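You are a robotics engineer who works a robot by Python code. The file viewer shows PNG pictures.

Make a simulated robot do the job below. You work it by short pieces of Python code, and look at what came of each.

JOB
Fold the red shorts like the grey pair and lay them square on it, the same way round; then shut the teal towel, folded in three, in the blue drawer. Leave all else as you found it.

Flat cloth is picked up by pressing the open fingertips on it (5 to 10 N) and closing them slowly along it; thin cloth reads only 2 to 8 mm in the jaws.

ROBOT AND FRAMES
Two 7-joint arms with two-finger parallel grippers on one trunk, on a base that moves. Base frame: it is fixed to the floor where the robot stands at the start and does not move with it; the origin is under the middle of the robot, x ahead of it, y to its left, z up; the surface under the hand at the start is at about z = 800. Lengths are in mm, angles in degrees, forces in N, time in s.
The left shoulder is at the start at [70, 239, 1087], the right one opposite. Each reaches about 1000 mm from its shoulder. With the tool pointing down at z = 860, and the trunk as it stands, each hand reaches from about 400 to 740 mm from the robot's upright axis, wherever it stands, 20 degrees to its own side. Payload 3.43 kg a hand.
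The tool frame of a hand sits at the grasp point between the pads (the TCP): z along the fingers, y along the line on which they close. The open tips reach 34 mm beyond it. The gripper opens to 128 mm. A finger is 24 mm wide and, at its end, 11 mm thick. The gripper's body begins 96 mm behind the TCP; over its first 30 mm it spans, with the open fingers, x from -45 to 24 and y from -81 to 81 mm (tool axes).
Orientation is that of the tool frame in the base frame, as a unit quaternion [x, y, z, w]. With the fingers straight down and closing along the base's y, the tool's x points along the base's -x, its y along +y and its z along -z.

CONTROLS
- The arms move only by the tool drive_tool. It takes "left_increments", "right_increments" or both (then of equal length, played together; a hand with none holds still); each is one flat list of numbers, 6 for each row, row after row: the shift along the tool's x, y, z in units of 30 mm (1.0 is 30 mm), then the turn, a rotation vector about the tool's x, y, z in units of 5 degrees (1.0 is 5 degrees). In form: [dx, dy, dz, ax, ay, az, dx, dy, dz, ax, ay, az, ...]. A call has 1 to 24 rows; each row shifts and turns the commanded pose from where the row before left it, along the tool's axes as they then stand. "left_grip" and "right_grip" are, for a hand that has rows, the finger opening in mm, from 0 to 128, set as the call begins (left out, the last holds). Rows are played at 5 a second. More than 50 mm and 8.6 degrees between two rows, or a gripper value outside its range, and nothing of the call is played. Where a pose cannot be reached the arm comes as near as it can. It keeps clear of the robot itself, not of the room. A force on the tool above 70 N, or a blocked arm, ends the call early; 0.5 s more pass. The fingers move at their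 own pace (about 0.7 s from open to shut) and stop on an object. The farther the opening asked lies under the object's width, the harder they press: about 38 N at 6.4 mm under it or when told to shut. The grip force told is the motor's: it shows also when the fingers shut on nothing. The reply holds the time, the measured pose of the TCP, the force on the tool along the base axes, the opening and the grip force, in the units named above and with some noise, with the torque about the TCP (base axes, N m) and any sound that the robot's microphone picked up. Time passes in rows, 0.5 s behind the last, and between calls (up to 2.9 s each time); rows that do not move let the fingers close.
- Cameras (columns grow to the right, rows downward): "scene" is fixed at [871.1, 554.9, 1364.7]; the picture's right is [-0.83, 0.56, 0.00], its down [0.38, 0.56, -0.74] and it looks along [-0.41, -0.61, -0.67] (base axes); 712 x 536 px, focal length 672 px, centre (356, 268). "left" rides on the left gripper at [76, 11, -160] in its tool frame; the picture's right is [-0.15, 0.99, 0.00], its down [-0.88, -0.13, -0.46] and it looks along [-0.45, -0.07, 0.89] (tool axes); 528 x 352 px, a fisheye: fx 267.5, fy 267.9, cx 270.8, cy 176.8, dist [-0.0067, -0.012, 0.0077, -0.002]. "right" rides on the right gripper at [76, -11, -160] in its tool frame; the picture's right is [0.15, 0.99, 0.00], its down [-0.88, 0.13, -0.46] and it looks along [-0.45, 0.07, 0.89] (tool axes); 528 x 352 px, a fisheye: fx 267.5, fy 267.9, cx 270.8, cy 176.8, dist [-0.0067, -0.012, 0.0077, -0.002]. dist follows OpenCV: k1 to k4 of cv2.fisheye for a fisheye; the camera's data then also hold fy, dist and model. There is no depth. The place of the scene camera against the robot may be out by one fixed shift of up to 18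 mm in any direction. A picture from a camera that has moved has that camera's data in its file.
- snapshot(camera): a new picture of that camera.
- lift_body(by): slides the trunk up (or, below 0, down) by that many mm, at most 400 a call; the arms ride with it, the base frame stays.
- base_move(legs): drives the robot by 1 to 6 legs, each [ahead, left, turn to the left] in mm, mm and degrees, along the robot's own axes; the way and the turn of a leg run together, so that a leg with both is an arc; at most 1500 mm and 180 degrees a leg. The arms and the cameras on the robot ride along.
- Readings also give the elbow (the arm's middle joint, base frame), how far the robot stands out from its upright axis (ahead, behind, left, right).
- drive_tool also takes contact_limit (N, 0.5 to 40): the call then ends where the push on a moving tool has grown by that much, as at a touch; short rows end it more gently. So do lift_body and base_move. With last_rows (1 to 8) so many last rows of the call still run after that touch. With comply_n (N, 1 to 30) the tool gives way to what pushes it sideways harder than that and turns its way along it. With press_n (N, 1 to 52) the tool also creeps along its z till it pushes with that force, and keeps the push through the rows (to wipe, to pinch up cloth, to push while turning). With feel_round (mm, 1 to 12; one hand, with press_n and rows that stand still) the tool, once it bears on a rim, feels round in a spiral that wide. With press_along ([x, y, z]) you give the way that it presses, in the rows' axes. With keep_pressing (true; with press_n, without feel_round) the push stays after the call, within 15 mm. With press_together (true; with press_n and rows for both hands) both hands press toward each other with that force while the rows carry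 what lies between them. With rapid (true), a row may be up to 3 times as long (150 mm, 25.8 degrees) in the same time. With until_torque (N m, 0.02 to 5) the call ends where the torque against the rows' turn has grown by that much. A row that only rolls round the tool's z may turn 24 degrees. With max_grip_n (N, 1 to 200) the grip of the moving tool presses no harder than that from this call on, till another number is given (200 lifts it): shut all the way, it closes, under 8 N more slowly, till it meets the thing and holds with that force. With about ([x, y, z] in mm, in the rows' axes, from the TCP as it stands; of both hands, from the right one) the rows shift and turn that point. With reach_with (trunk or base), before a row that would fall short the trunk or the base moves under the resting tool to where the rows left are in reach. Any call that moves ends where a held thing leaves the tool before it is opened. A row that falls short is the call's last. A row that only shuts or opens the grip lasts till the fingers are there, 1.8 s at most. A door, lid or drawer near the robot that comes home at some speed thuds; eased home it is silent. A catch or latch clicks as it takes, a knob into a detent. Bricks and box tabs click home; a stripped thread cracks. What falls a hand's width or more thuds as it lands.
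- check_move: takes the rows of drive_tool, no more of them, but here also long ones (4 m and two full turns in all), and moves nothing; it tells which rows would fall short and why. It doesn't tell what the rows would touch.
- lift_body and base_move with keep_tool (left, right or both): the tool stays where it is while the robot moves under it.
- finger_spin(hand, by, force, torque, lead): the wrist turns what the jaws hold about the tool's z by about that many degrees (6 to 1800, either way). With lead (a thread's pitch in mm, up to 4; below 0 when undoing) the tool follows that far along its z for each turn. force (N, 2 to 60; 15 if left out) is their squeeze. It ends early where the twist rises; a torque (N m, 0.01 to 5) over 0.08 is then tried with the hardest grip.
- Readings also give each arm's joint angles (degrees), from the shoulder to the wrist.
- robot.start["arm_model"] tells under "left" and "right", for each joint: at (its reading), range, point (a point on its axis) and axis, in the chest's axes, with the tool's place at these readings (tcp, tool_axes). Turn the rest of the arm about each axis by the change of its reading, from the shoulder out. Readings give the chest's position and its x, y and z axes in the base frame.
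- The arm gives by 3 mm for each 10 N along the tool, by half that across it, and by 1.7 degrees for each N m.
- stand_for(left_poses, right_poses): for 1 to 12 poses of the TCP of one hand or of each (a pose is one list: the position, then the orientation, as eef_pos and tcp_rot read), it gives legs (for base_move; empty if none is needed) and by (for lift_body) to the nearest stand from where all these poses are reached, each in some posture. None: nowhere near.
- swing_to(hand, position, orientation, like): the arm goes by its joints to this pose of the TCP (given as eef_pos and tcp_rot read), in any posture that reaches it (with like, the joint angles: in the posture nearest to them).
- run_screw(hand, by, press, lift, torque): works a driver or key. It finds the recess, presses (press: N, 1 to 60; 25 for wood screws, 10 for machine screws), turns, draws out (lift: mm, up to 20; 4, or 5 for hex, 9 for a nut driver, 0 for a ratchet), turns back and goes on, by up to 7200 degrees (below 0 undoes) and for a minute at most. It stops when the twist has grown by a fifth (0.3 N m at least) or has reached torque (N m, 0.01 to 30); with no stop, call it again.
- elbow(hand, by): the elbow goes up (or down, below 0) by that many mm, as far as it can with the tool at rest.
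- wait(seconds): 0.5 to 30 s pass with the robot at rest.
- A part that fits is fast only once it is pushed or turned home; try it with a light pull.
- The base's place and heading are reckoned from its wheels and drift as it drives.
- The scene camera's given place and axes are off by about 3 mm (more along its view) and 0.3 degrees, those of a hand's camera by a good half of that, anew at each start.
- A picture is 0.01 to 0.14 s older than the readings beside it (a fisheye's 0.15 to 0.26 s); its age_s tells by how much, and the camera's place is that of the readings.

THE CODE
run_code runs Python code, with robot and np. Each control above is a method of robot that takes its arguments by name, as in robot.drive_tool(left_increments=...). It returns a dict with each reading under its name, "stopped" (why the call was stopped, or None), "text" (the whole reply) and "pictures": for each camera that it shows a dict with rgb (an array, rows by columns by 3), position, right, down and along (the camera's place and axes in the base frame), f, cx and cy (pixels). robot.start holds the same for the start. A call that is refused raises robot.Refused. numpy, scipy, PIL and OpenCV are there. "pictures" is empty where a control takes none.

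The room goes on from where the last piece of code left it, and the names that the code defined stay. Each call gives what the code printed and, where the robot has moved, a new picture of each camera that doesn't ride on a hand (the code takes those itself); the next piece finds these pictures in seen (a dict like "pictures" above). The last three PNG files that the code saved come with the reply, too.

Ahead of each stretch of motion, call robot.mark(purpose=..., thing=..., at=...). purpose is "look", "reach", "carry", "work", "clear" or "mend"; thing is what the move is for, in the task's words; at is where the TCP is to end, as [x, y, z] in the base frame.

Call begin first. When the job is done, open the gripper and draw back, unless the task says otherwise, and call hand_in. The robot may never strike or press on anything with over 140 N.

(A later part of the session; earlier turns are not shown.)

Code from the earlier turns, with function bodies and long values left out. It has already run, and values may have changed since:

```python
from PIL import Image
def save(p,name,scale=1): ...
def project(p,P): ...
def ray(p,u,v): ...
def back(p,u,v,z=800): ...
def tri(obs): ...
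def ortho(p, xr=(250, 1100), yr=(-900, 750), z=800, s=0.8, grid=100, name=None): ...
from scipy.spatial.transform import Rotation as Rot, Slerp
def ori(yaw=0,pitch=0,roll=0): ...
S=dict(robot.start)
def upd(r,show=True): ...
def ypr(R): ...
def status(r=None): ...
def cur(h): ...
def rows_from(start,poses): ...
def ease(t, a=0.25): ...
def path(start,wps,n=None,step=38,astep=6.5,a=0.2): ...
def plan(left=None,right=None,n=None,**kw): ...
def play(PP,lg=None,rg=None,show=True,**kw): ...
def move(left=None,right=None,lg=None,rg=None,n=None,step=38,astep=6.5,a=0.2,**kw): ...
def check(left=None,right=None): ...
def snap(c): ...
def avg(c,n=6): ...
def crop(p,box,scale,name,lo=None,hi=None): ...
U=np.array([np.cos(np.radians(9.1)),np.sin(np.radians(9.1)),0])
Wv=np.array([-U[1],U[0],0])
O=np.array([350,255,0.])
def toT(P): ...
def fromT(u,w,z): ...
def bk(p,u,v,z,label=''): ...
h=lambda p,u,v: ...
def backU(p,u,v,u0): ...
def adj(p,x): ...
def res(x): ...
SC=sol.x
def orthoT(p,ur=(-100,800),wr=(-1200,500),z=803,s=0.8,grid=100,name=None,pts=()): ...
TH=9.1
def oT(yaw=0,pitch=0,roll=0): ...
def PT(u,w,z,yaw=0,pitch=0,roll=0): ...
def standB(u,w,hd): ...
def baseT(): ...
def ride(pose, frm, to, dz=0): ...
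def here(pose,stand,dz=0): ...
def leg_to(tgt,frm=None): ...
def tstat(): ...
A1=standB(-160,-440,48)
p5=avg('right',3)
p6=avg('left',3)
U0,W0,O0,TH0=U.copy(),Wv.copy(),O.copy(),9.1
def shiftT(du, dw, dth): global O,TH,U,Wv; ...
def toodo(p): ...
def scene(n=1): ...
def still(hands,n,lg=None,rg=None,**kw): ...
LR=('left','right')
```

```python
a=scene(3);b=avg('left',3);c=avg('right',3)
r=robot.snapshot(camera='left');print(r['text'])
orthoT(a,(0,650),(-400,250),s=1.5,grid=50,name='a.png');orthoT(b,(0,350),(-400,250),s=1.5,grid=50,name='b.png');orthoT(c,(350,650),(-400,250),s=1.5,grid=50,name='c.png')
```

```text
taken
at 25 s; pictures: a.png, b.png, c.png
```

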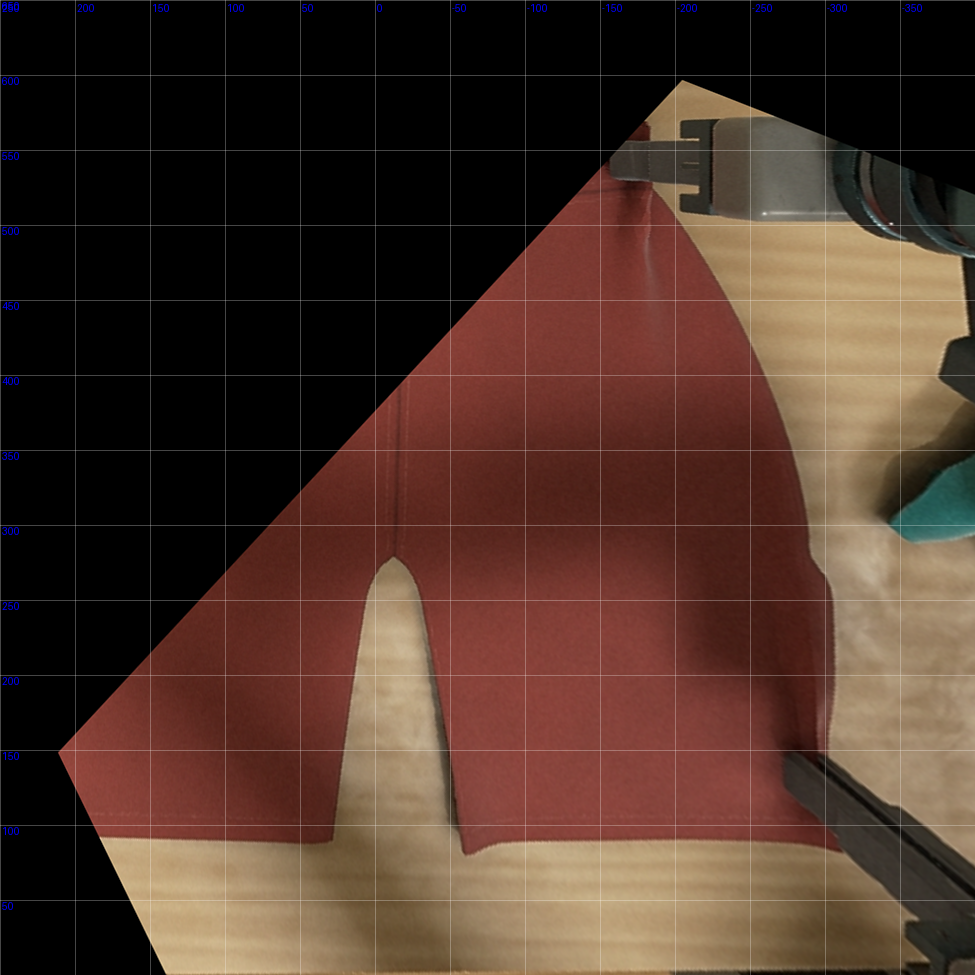

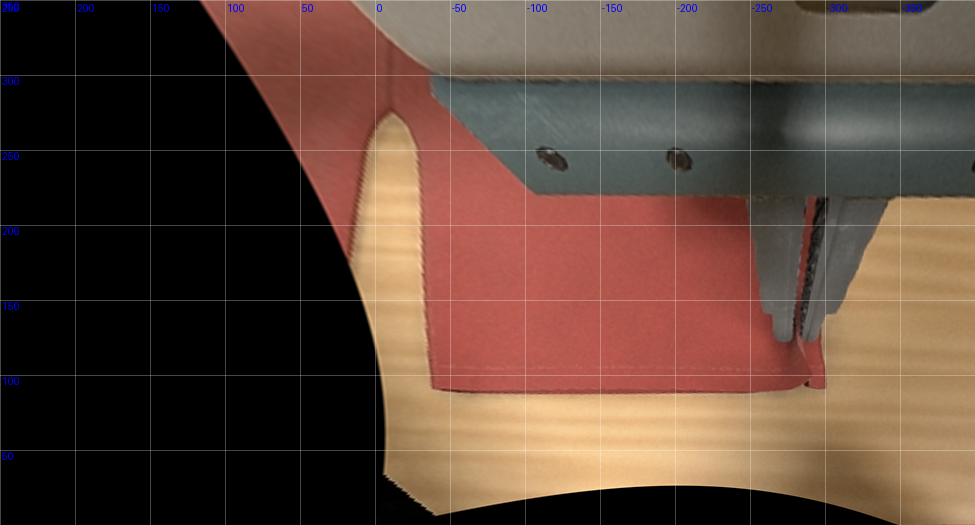

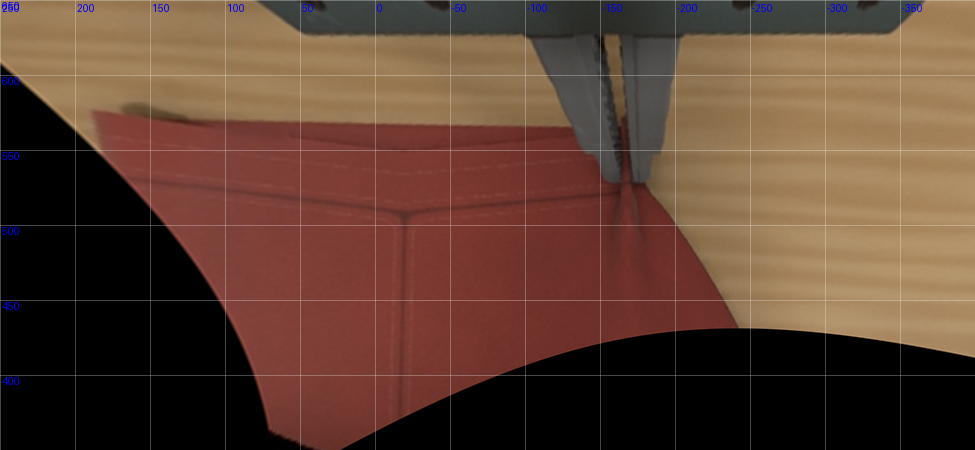

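```python
robot.mark(purpose='work',thing='red shorts: fold leg on leg',at=list(fromT(140,-10,1068)))
move(left=[PT(136,-245,897),PT(138,-130,1000),PT(140,-10,1068)],right=[PT(540,-150,868),PT(541,-90,922),PT(542,-21,960)],step=26)
tstat();save(snap('left'),'l.png',2);save(snap('right'),'r.png',2)
```

```text
t 29.4 stopped None base [257.3, -206.4, 57.4] chest z 1086.6
  left [ 483.8  267.6 1063.8] ypr [10.  -0.2 -0.2] F [ 0.4 -0.7 -0.6] w 2.3 g 38.1 q [ 110   25  -83  104  112 -100   36]
  right [881.3 325.8 956.1] ypr [ 9.9 -0.  -0.1] F [-1.2 -0.5 -0.5] w 6.5 g 6.3 q [  96   22  -83   52  -92  101 -103]
  > left joints allow a turn about the tool's z of: [210.0, -170.0]
  > right joints allow a turn about the tool's z of: [270.0, -60.0]
base T [-165.6 -435.1   47.3]
  left T [ 140.5   -8.2 1063.8] ypr [-0.1 -0.2 -0.2] elbow [-148.1  155.4 1231. ]
  right T [542.  -20.6 956.1] ypr [-0.2 -0.  -0.1] elbow [ 433.2 -339.2 1133. ]
at 30 s; pictures: scene, l.png, r.png
```

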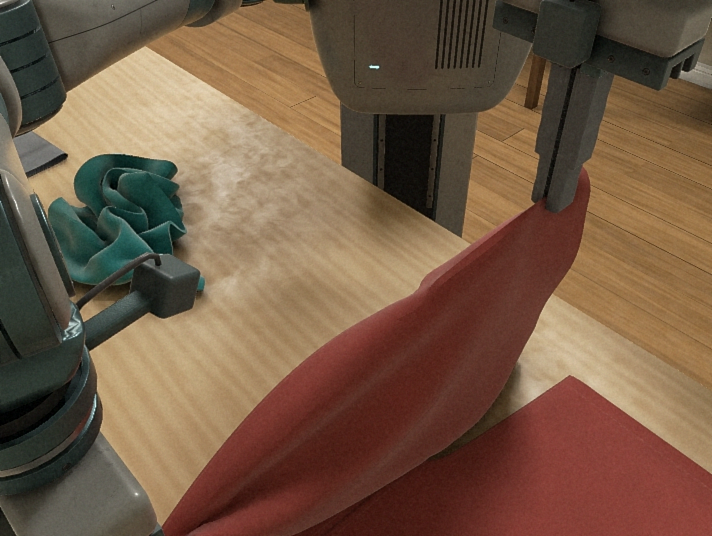

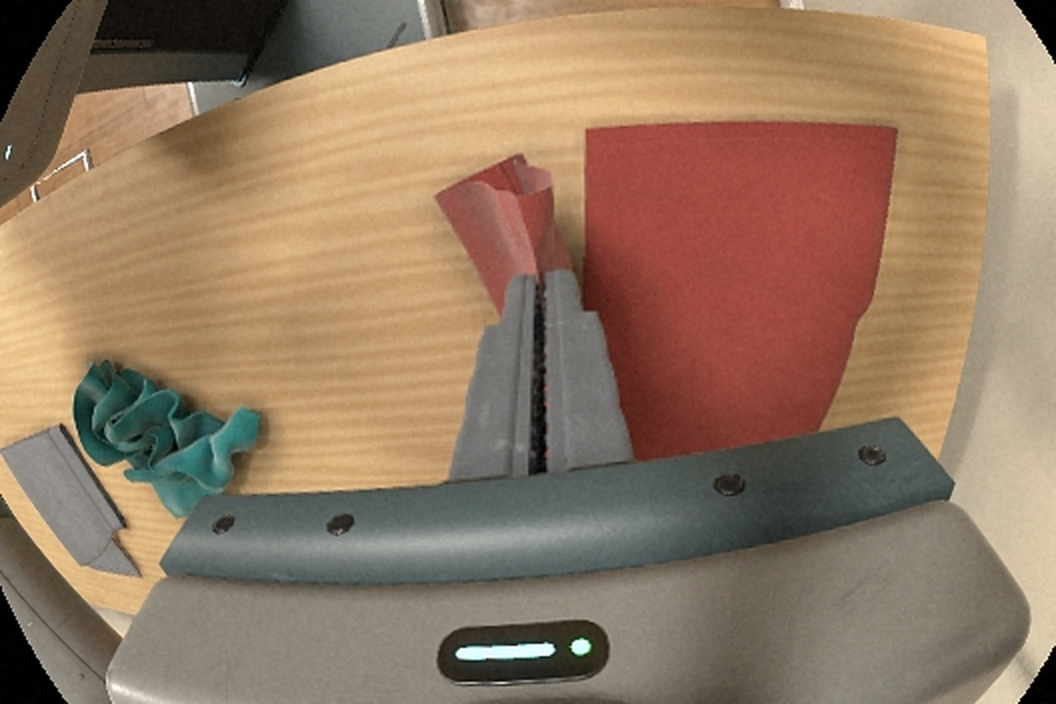

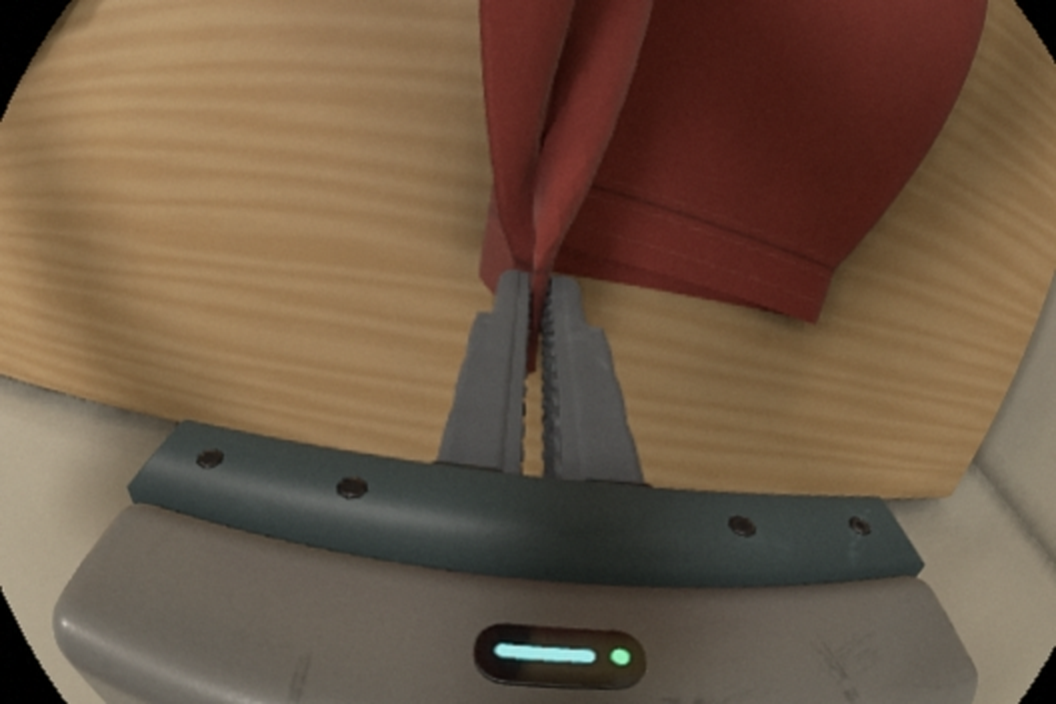

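```python
A2=standB(-160,-195,47.3)
r=upd(robot.base_move(legs=[leg_to(A2)],keep_tool='both'));tstat()
a=scene(1);b=avg('left',3);c=avg('right',3)
orthoT(a,(0,650),(-250,400),s=1.5,grid=50,name='a.png');orthoT(b,(0,450),(-250,400),s=1.5,grid=50,name='b.png');orthoT(c,(300,650),(-250,400),s=1.5,grid=50,name='c.png')
```

```text
t 36.4 stopped None base [222.2, 32.8, 57.6] chest z 1086.0
  left [ 486.7  268.6 1064.3] ypr [ 9.8 -0.4 -0.1] F [ 0.4  0.4 -0.6] w 2.3 g 37.8 q [118   3 -79 114 120 -89  66]
  right [884.7 324.2 955.8] ypr [ 9.6 -0.   0. ] F [-1.1  0.2 -0.8] w 6.5 g 5.7 q [ 94  57 -79  97 -86 104 -92]
base T [-158.2 -193.5   47.5]
  left T [ 143.5   -7.7 1064.3] ypr [-0.3 -0.4 -0.1] elbow [ -18.5  289.7 1290. ]
  right T [545.1 -22.8 955.8] ypr [-0.5 -0.   0. ] elbow [ 492.6 -347.8 1110. ]
at 37 s; pictures: scene, a.png, b.png, c.png
```

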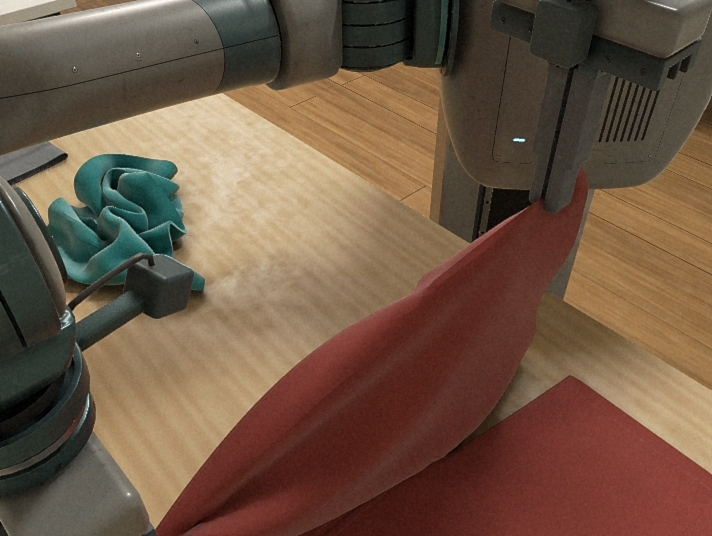

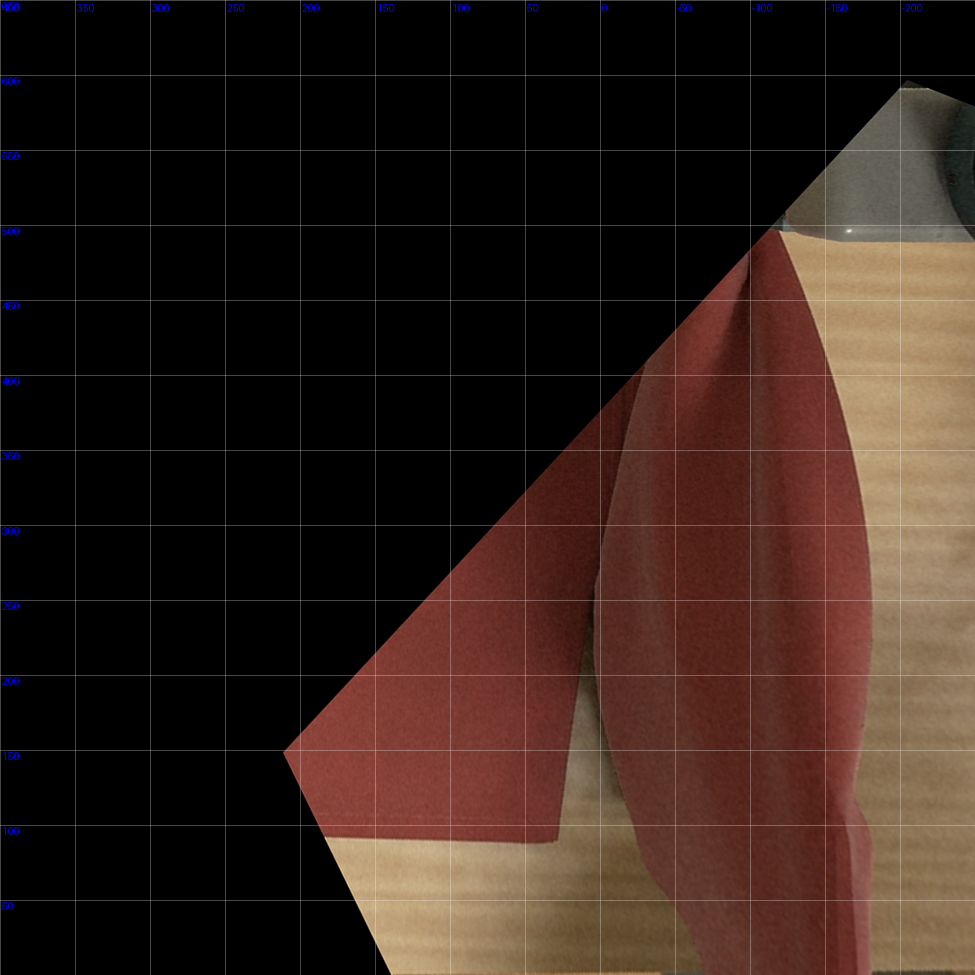

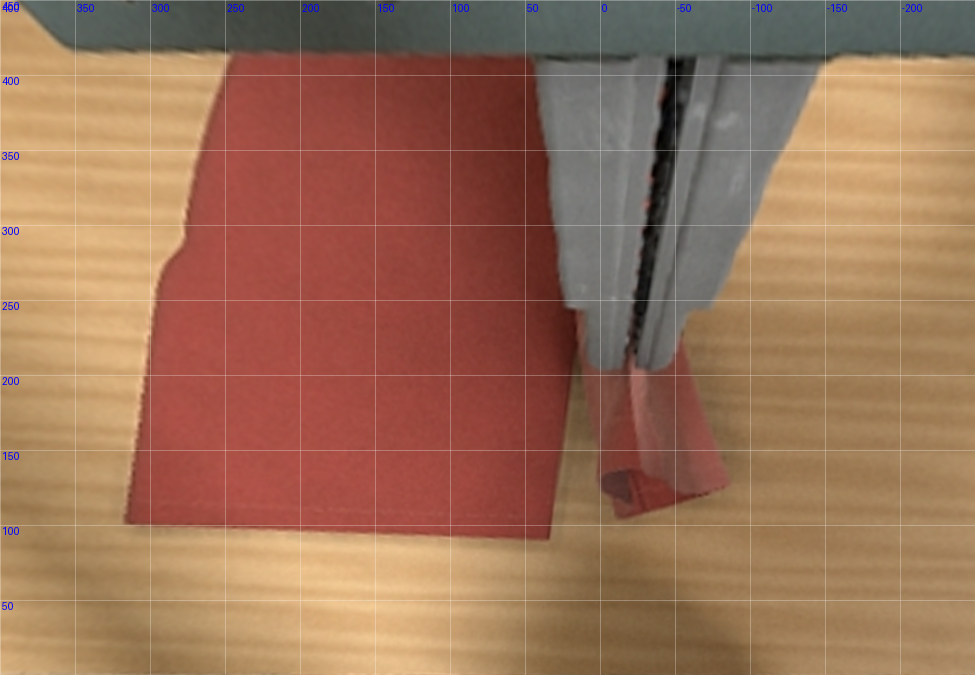

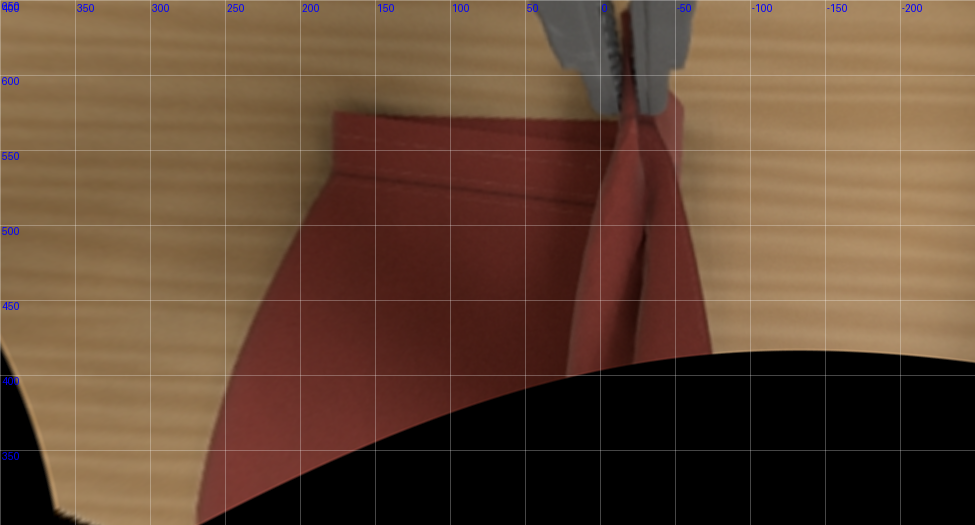

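```python
shiftT(2,4,0)
def TIP(u,w,z,yaw=0,pitch=0,roll=0):
    R=oT(yaw,pitch,roll); return (fromT(u,w,z)-R.apply([0,0,34]),R)
Lw=[TIP(143,110,965,2,0,-15),TIP(145,205,880,2,0,-25),TIP(146,243,826,2,0,-30)]
Rw=[TIP(543,42,892,2,0,-15),TIP(543,92,852,2,0,-25),TIP(543,112,826,2,0,-30)]
r=check(Lw,Rw)
if r['every row is in reach'] if 'every row is in reach' in r and r['every row is in reach'] is not None else r['text'].startswith('every'):
    robot.mark(purpose='work',thing='red shorts: fold leg on leg',at=list(Lw[-1][0]))
    move(left=Lw,right=Rw,step=26);tstat()
    save(snap('left'),'l.png',2);save(snap('right'),'r.png',2)
else: print(r)
```

```text
every row is in reach
{'stopped': None, 'text': 'every row is in reach', 'every row is in reach': '', 'pictures': {}}
at 37 s; pictures: scene
```

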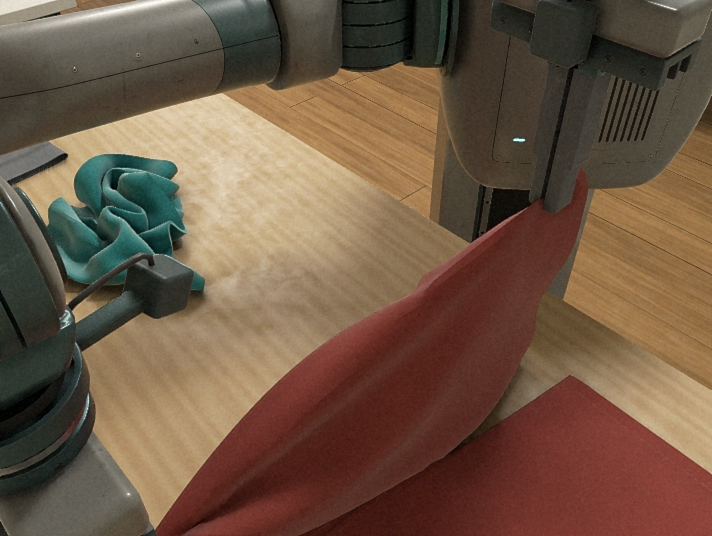

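```python
def ok(left=None,right=None): return check(left,right)['text'].startswith('every')
robot.mark(purpose='work',thing='red shorts: fold leg on leg',at=list(Lw[-1][0]))
move(left=Lw,right=Rw,step=26);tstat()
save(snap('left'),'l.png',2);save(snap('right'),'r.png',2)
```

```text
t 41.5 stopped None base [222.2, 32.7, 57.6] chest z 1086.4
  left [443.6 537.5 855.8] ypr [ 12.    0.1 -29.8] F [ 2.6 -1.1 -3.1] w 2.3 g 37.8 q [ 83  34 -83  98 113 -84  17]
  right [856.6 477.5 855.9] ypr [ 12.2   0.2 -30. ] F [-1.7  0.4 -0.6] w 6.5 g 5.8 q [  96   17 -111   48  -82  108 -107]
  > left joints allow a turn about the tool's z of: [190.0, -190.0]
  > right joints allow a turn about the tool's z of: [280.0, -60.0]
base T [-160.3 -197.6   47.5]
  left T [146.2 260.6 855.8] ypr [  1.9   0.1 -29.8] elbow [-194.1  434.5 1045. ]
  right T [542.3 129.1 855.9] ypr [  2.1   0.2 -30. ] elbow [ 420.7  -71.2 1116. ]
at 42 s; pictures: scene, l.png, r.png
```

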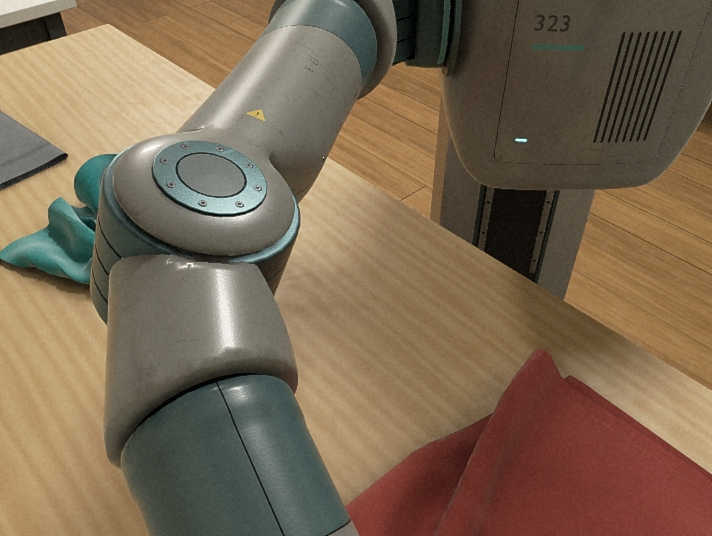

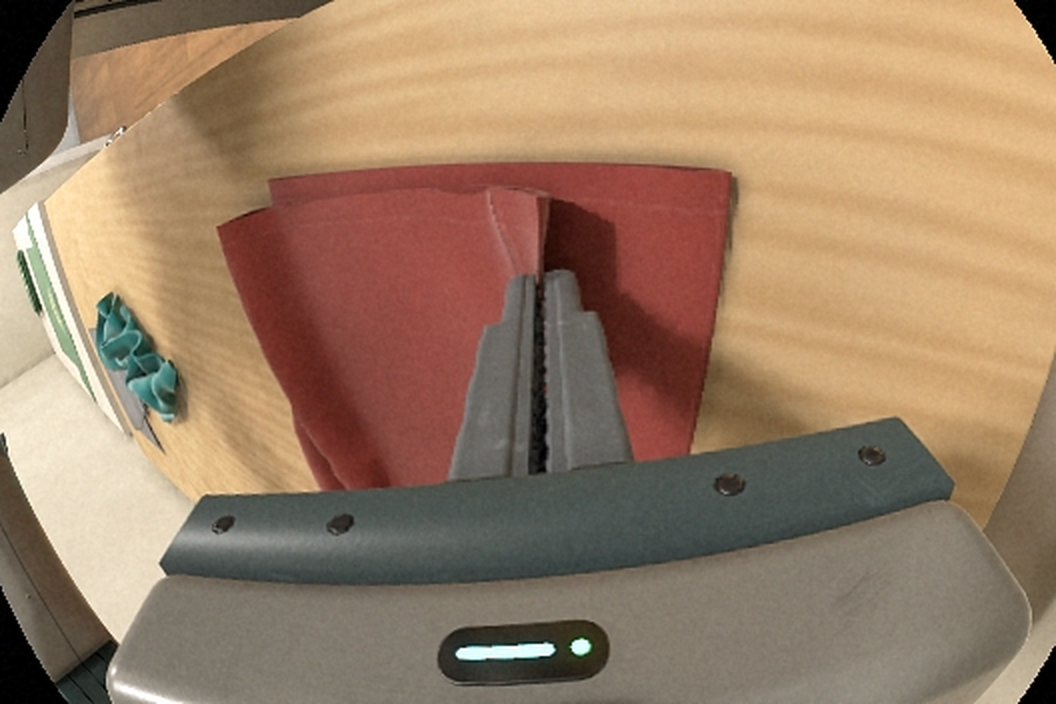

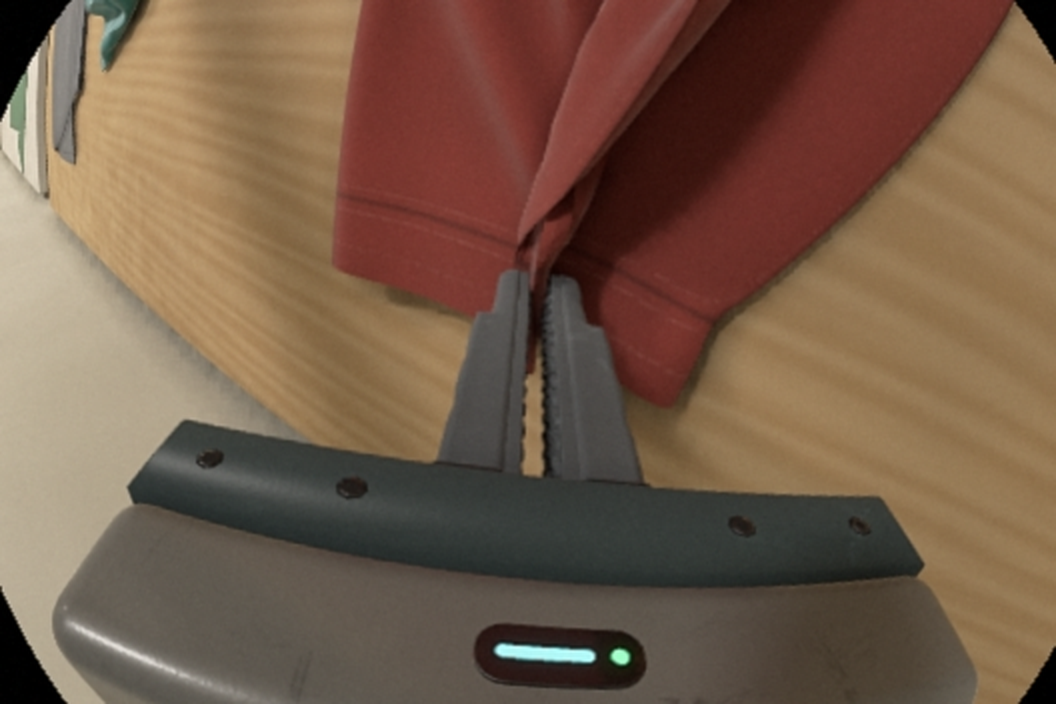

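```python
a=scene(3);b=avg('left',3);c=avg('right',3)
orthoT(a,(0,450),(-150,400),z=808,s=2,grid=50,name='a.png');orthoT(b,(0,300),(-150,400),z=808,s=2,grid=50,name='b.png');orthoT(c,(350,650),(-150,400),z=808,s=2,grid=50,name='c.png')
print(S['left_force'],S['left_wrist_torque'],S['right_force'])
```

```text
[2.6, -1.1, -3.1] [-0.09, 0.23, -0.1] [-1.7, 0.4, -0.6]
at 42 s; pictures: a.png, b.png, c.png
```

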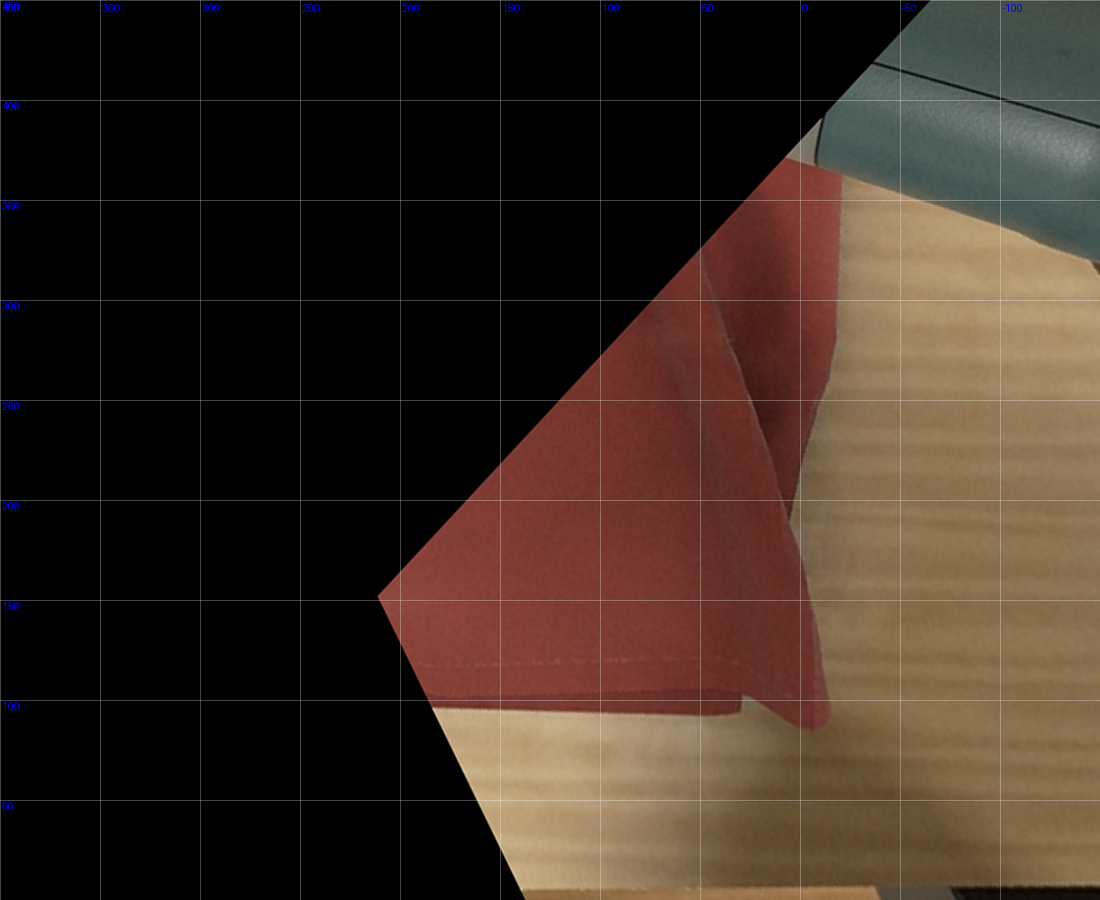

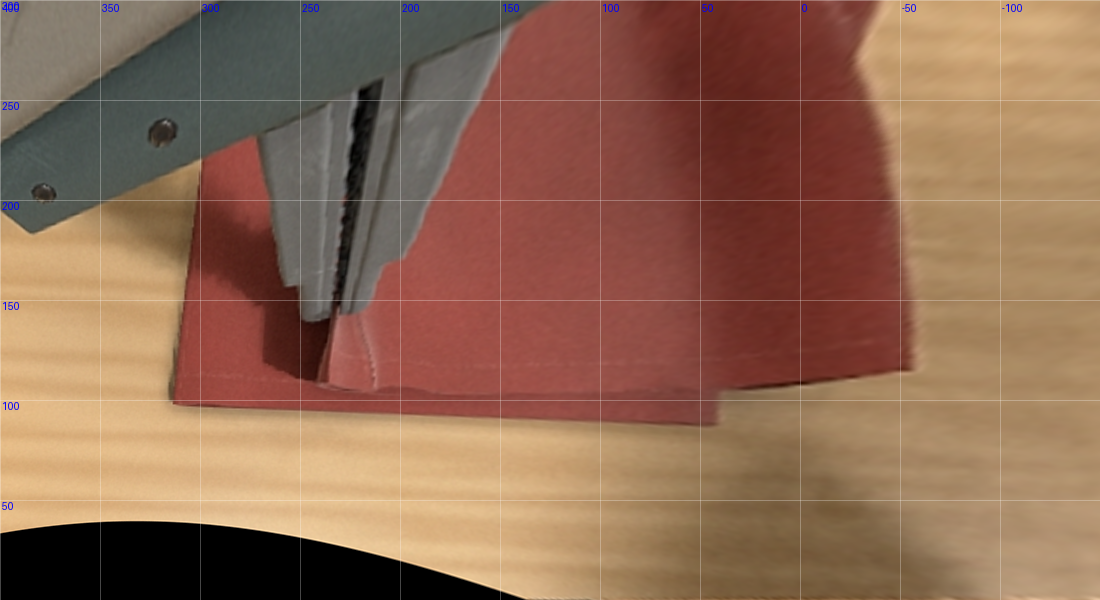

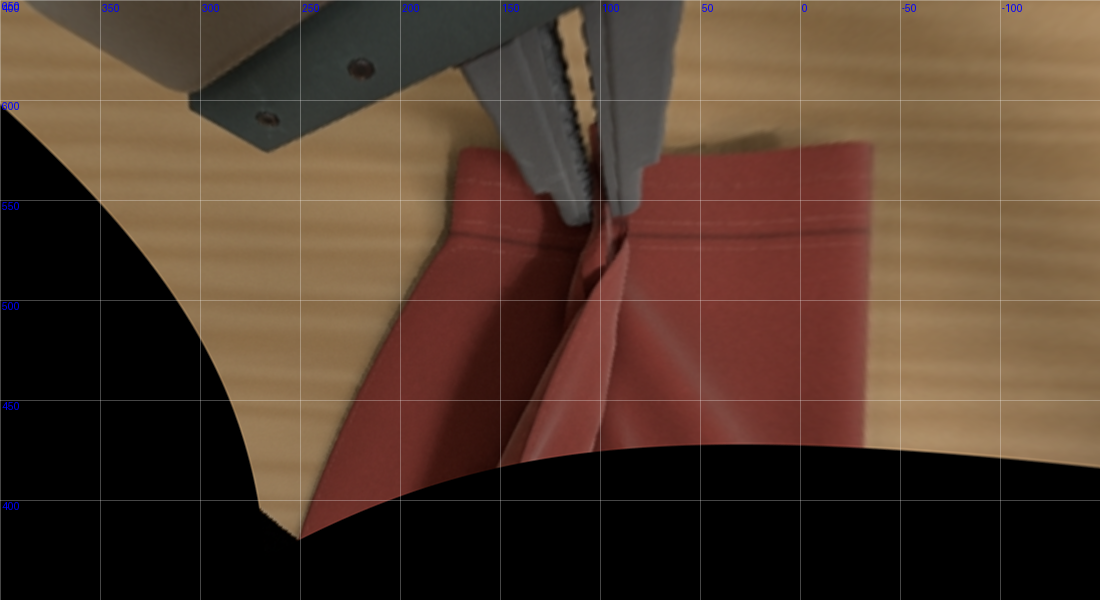

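```python
Lw=[TIP(145,250,832,2,0,-25),TIP(145,285,848,2,0,-10),TIP(145,305,880,2,0,0)]
Rw=[TIP(543,119,832,2,0,-25),TIP(543,154,848,2,0,-10),TIP(543,174,880,2,0,0)]
if ok(Lw,Rw):
    robot.mark(purpose='clear',thing='red shorts',at=list(Lw[-1][0]))
    move(left=Lw,right=Rw,lg=40,rg=40,n=11,a=0.35);tstat()
    save(snap('left'),'l.png',2);save(snap('right'),'r.png',2)
```

```text
every row is in reach
t 44.5 stopped None base [222.2, 32.7, 57.6] chest z 1086.4
  left [434.8 581.5 913.7] ypr [12.  -0.  -0.3] F [ 0.  -0.3 -0.7] w 40.3 g 0.0 q [ 96  32 -88 106  96 -93  29]
  right [850.  522.2 913.6] ypr [12.2 -0.2 -0.4] F [-0.1  0.  -0.8] w 39.5 g 0.0 q [ 100   30 -100   66  -80   90 -100]
  > left joints allow a turn about the tool's z of: [200.0, -140.0]
  > right joints allow a turn about the tool's z of: [280.0, -70.0]
base T [-160.3 -197.6   47.5]
  left T [145.3 305.5 913.7] ypr [ 1.9 -0.  -0.3] elbow [-171.8  428.5 1128. ]
  right T [543.7 174.3 913.6] ypr [ 2.1 -0.2 -0.4] elbow [ 460.4 -156.5 1150. ]
at 44 s; pictures: scene, l.png, r.png
```

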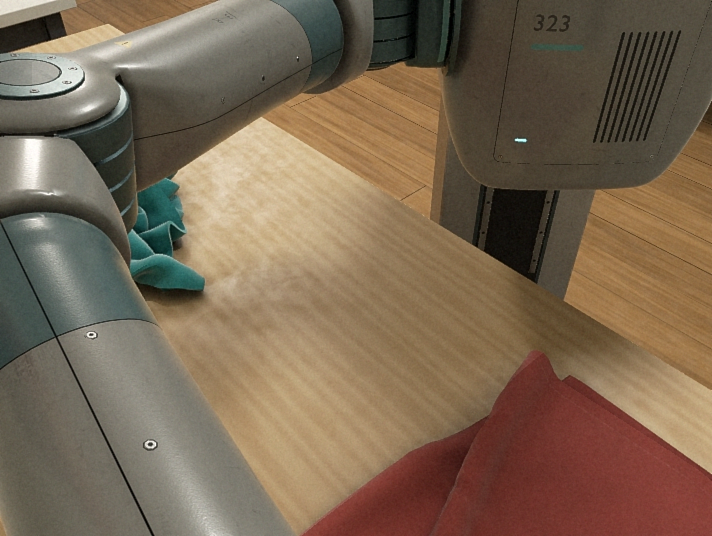

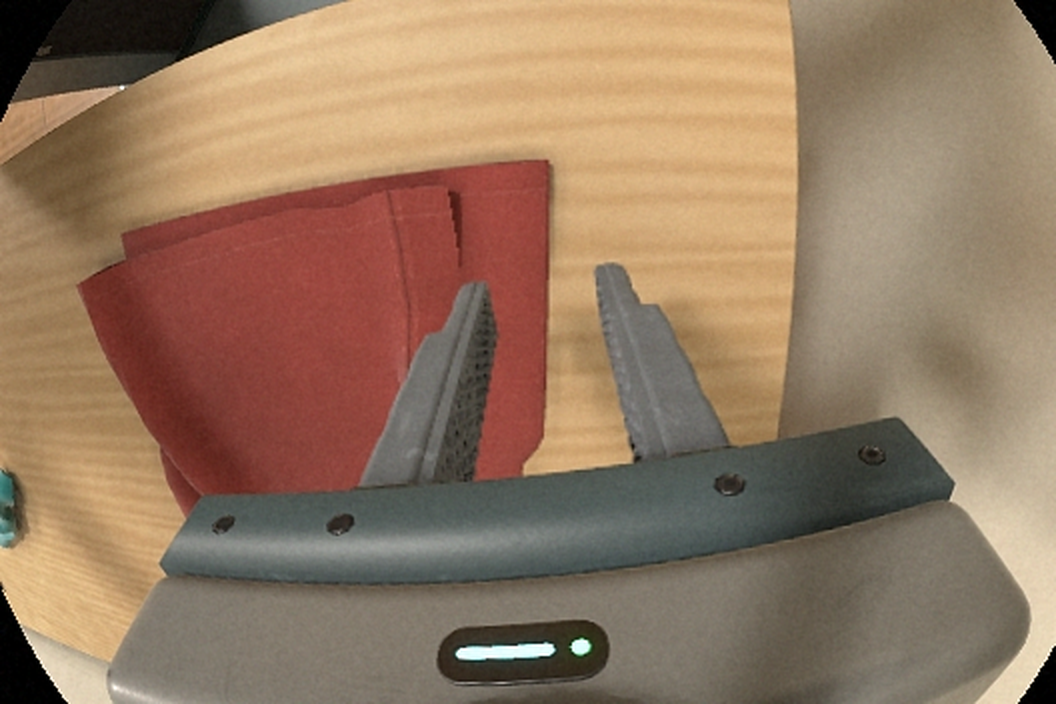

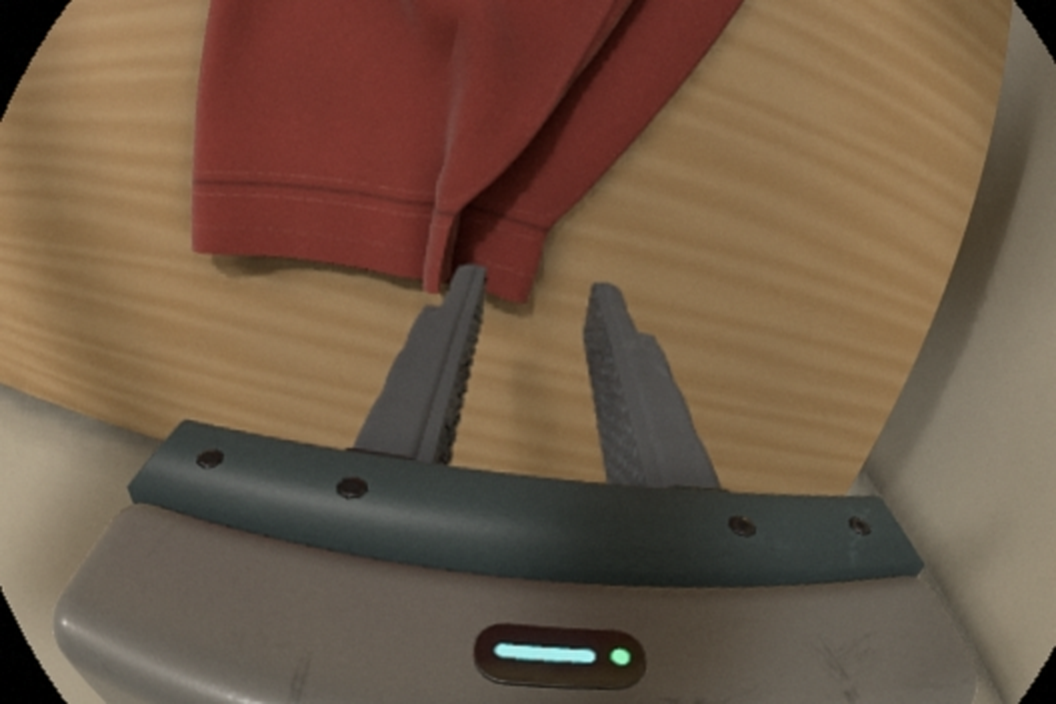

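```python
b=avg('left',6);c=avg('right',6)
orthoT(b,(50,350),(-100,350),z=810,s=2.6,grid=50,name='b.png');orthoT(c,(380,620),(-100,350),z=810,s=2.6,grid=50,name='c.png')
i1=crop(b,(170,70,290,250),5,'x.png',20,200);i2=crop(c,(180,0,300,180),5,'x.png',10,170)
im=Image.new('RGB',(1200,900));im.paste(i1,(0,0));im.paste(i2,(600,0));im.save('x.png')
```

```text
at 44 s; pictures: b.png, c.png, x.png
```

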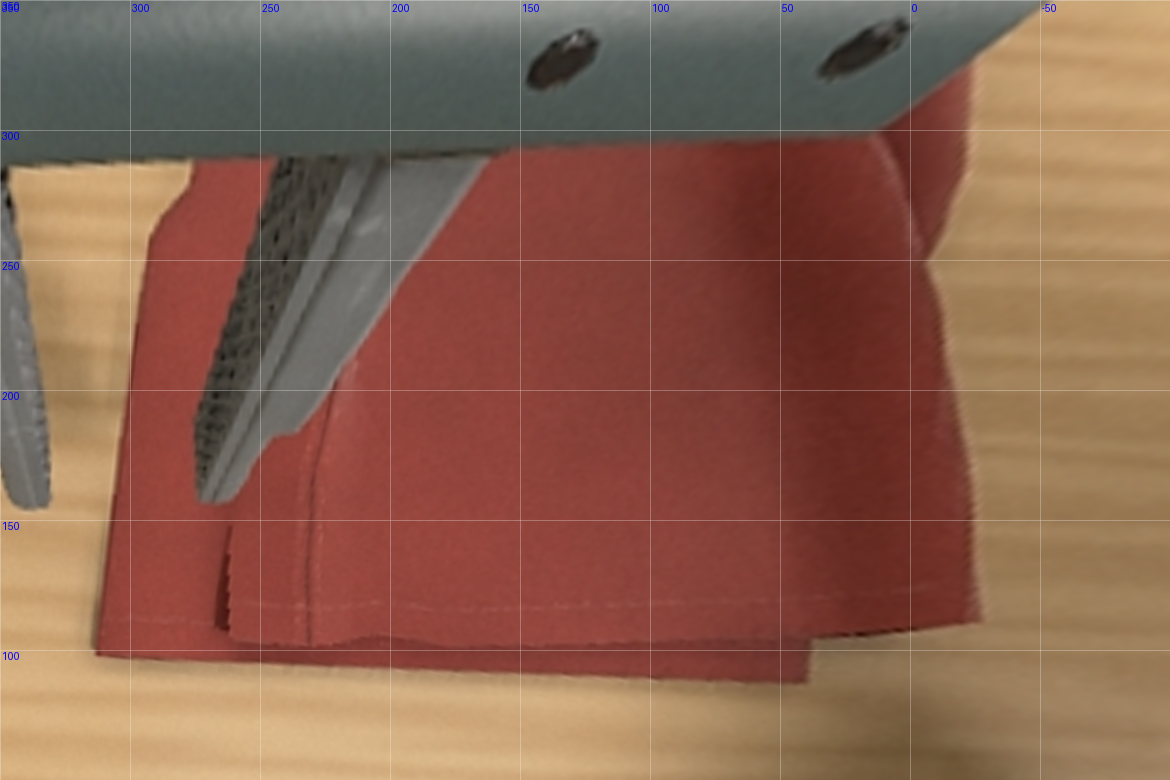

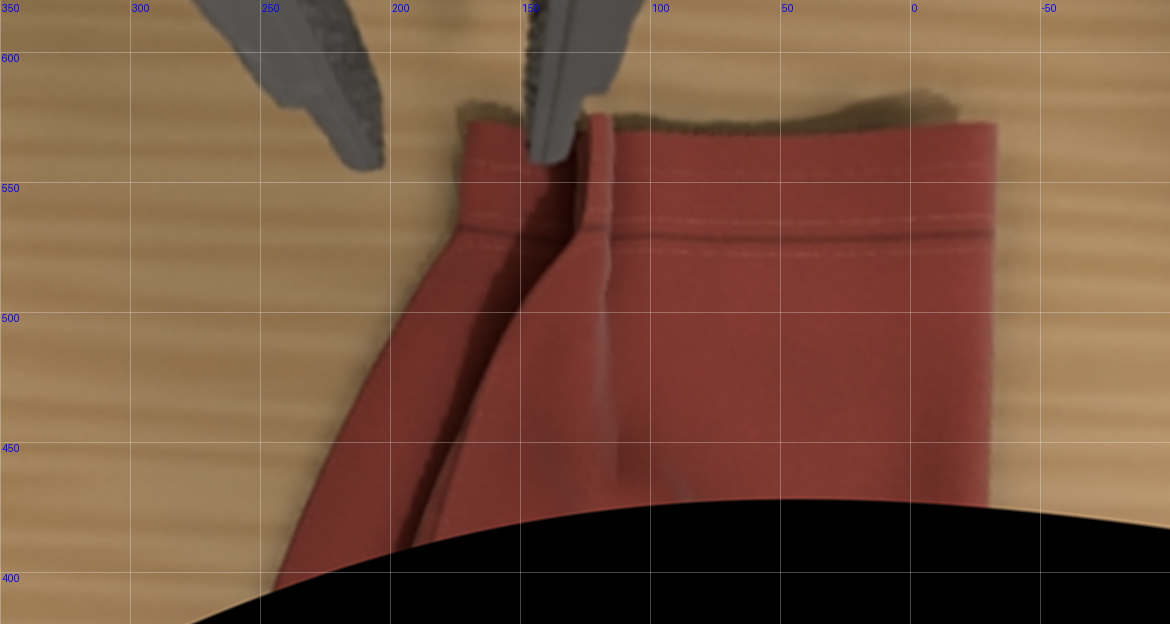

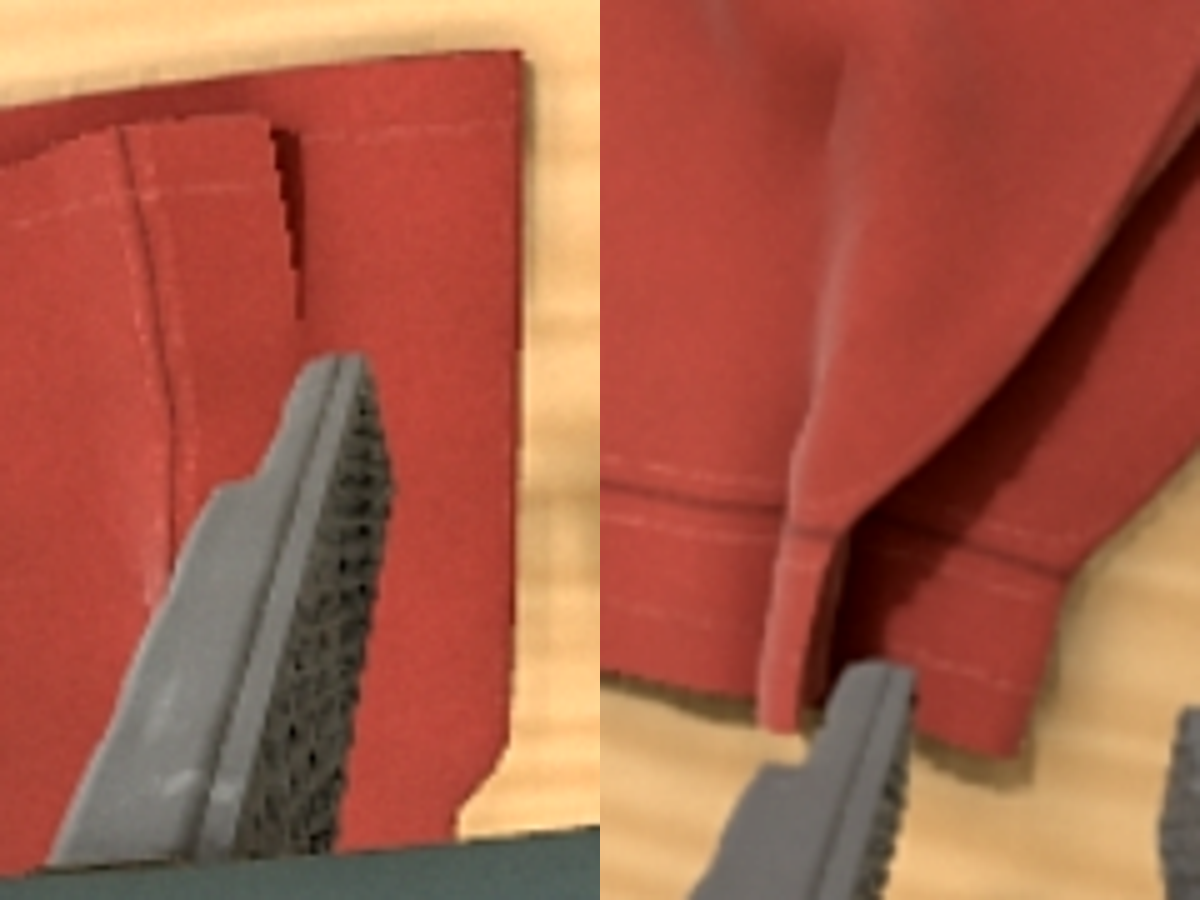

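```python
Lw=[TIP(138,235,865,2),TIP(135,214,816,2)]
Rw=[TIP(538,105,868,2),TIP(535,88,820,2)]
if ok(Lw,Rw):
    robot.mark(purpose='mend',thing='red shorts: smooth the doubled side seam',at=list(Lw[-1][0]))
    move(left=Lw,right=Rw,lg=2,rg=2,n=8,max_grip_n=200);tstat()
    save(snap('left'),'l.png',2);save(snap('right'),'r.png',2)
```

```text
every row is in reach
t 47.3 stopped None base [222.2, 32.7, 57.6] chest z 1085.4
  left [440.7 489.2 849.4] ypr [12.1  0.1 -0. ] F [ 0.3 -0.3  0.7] w 0.0 g 27.2 q [ 92  27 -92 117  91 -88  46]
  right [855.5 436.2 853.4] ypr [12.2 -0.1  0.4] F [-0.1  0.  -0.1] w 0.0 g 26.0 q [  98   43 -102   85  -84   83  -94]
  > left joints allow a turn about the tool's z of: [210.0, -120.0]
  > right joints allow a turn about the tool's z of: [270.0, -70.0]
base T [-160.3 -197.6   47.5]
  left T [134.9 213.6 849.4] ypr [ 2.   0.1 -0. ] elbow [-135.9  419.  1097. ]
  right T [534.   88.6 853.4] ypr [ 2.1 -0.1  0.4] elbow [ 487.4 -249.6 1125. ]
at 47 s; pictures: scene, l.png, r.png
```

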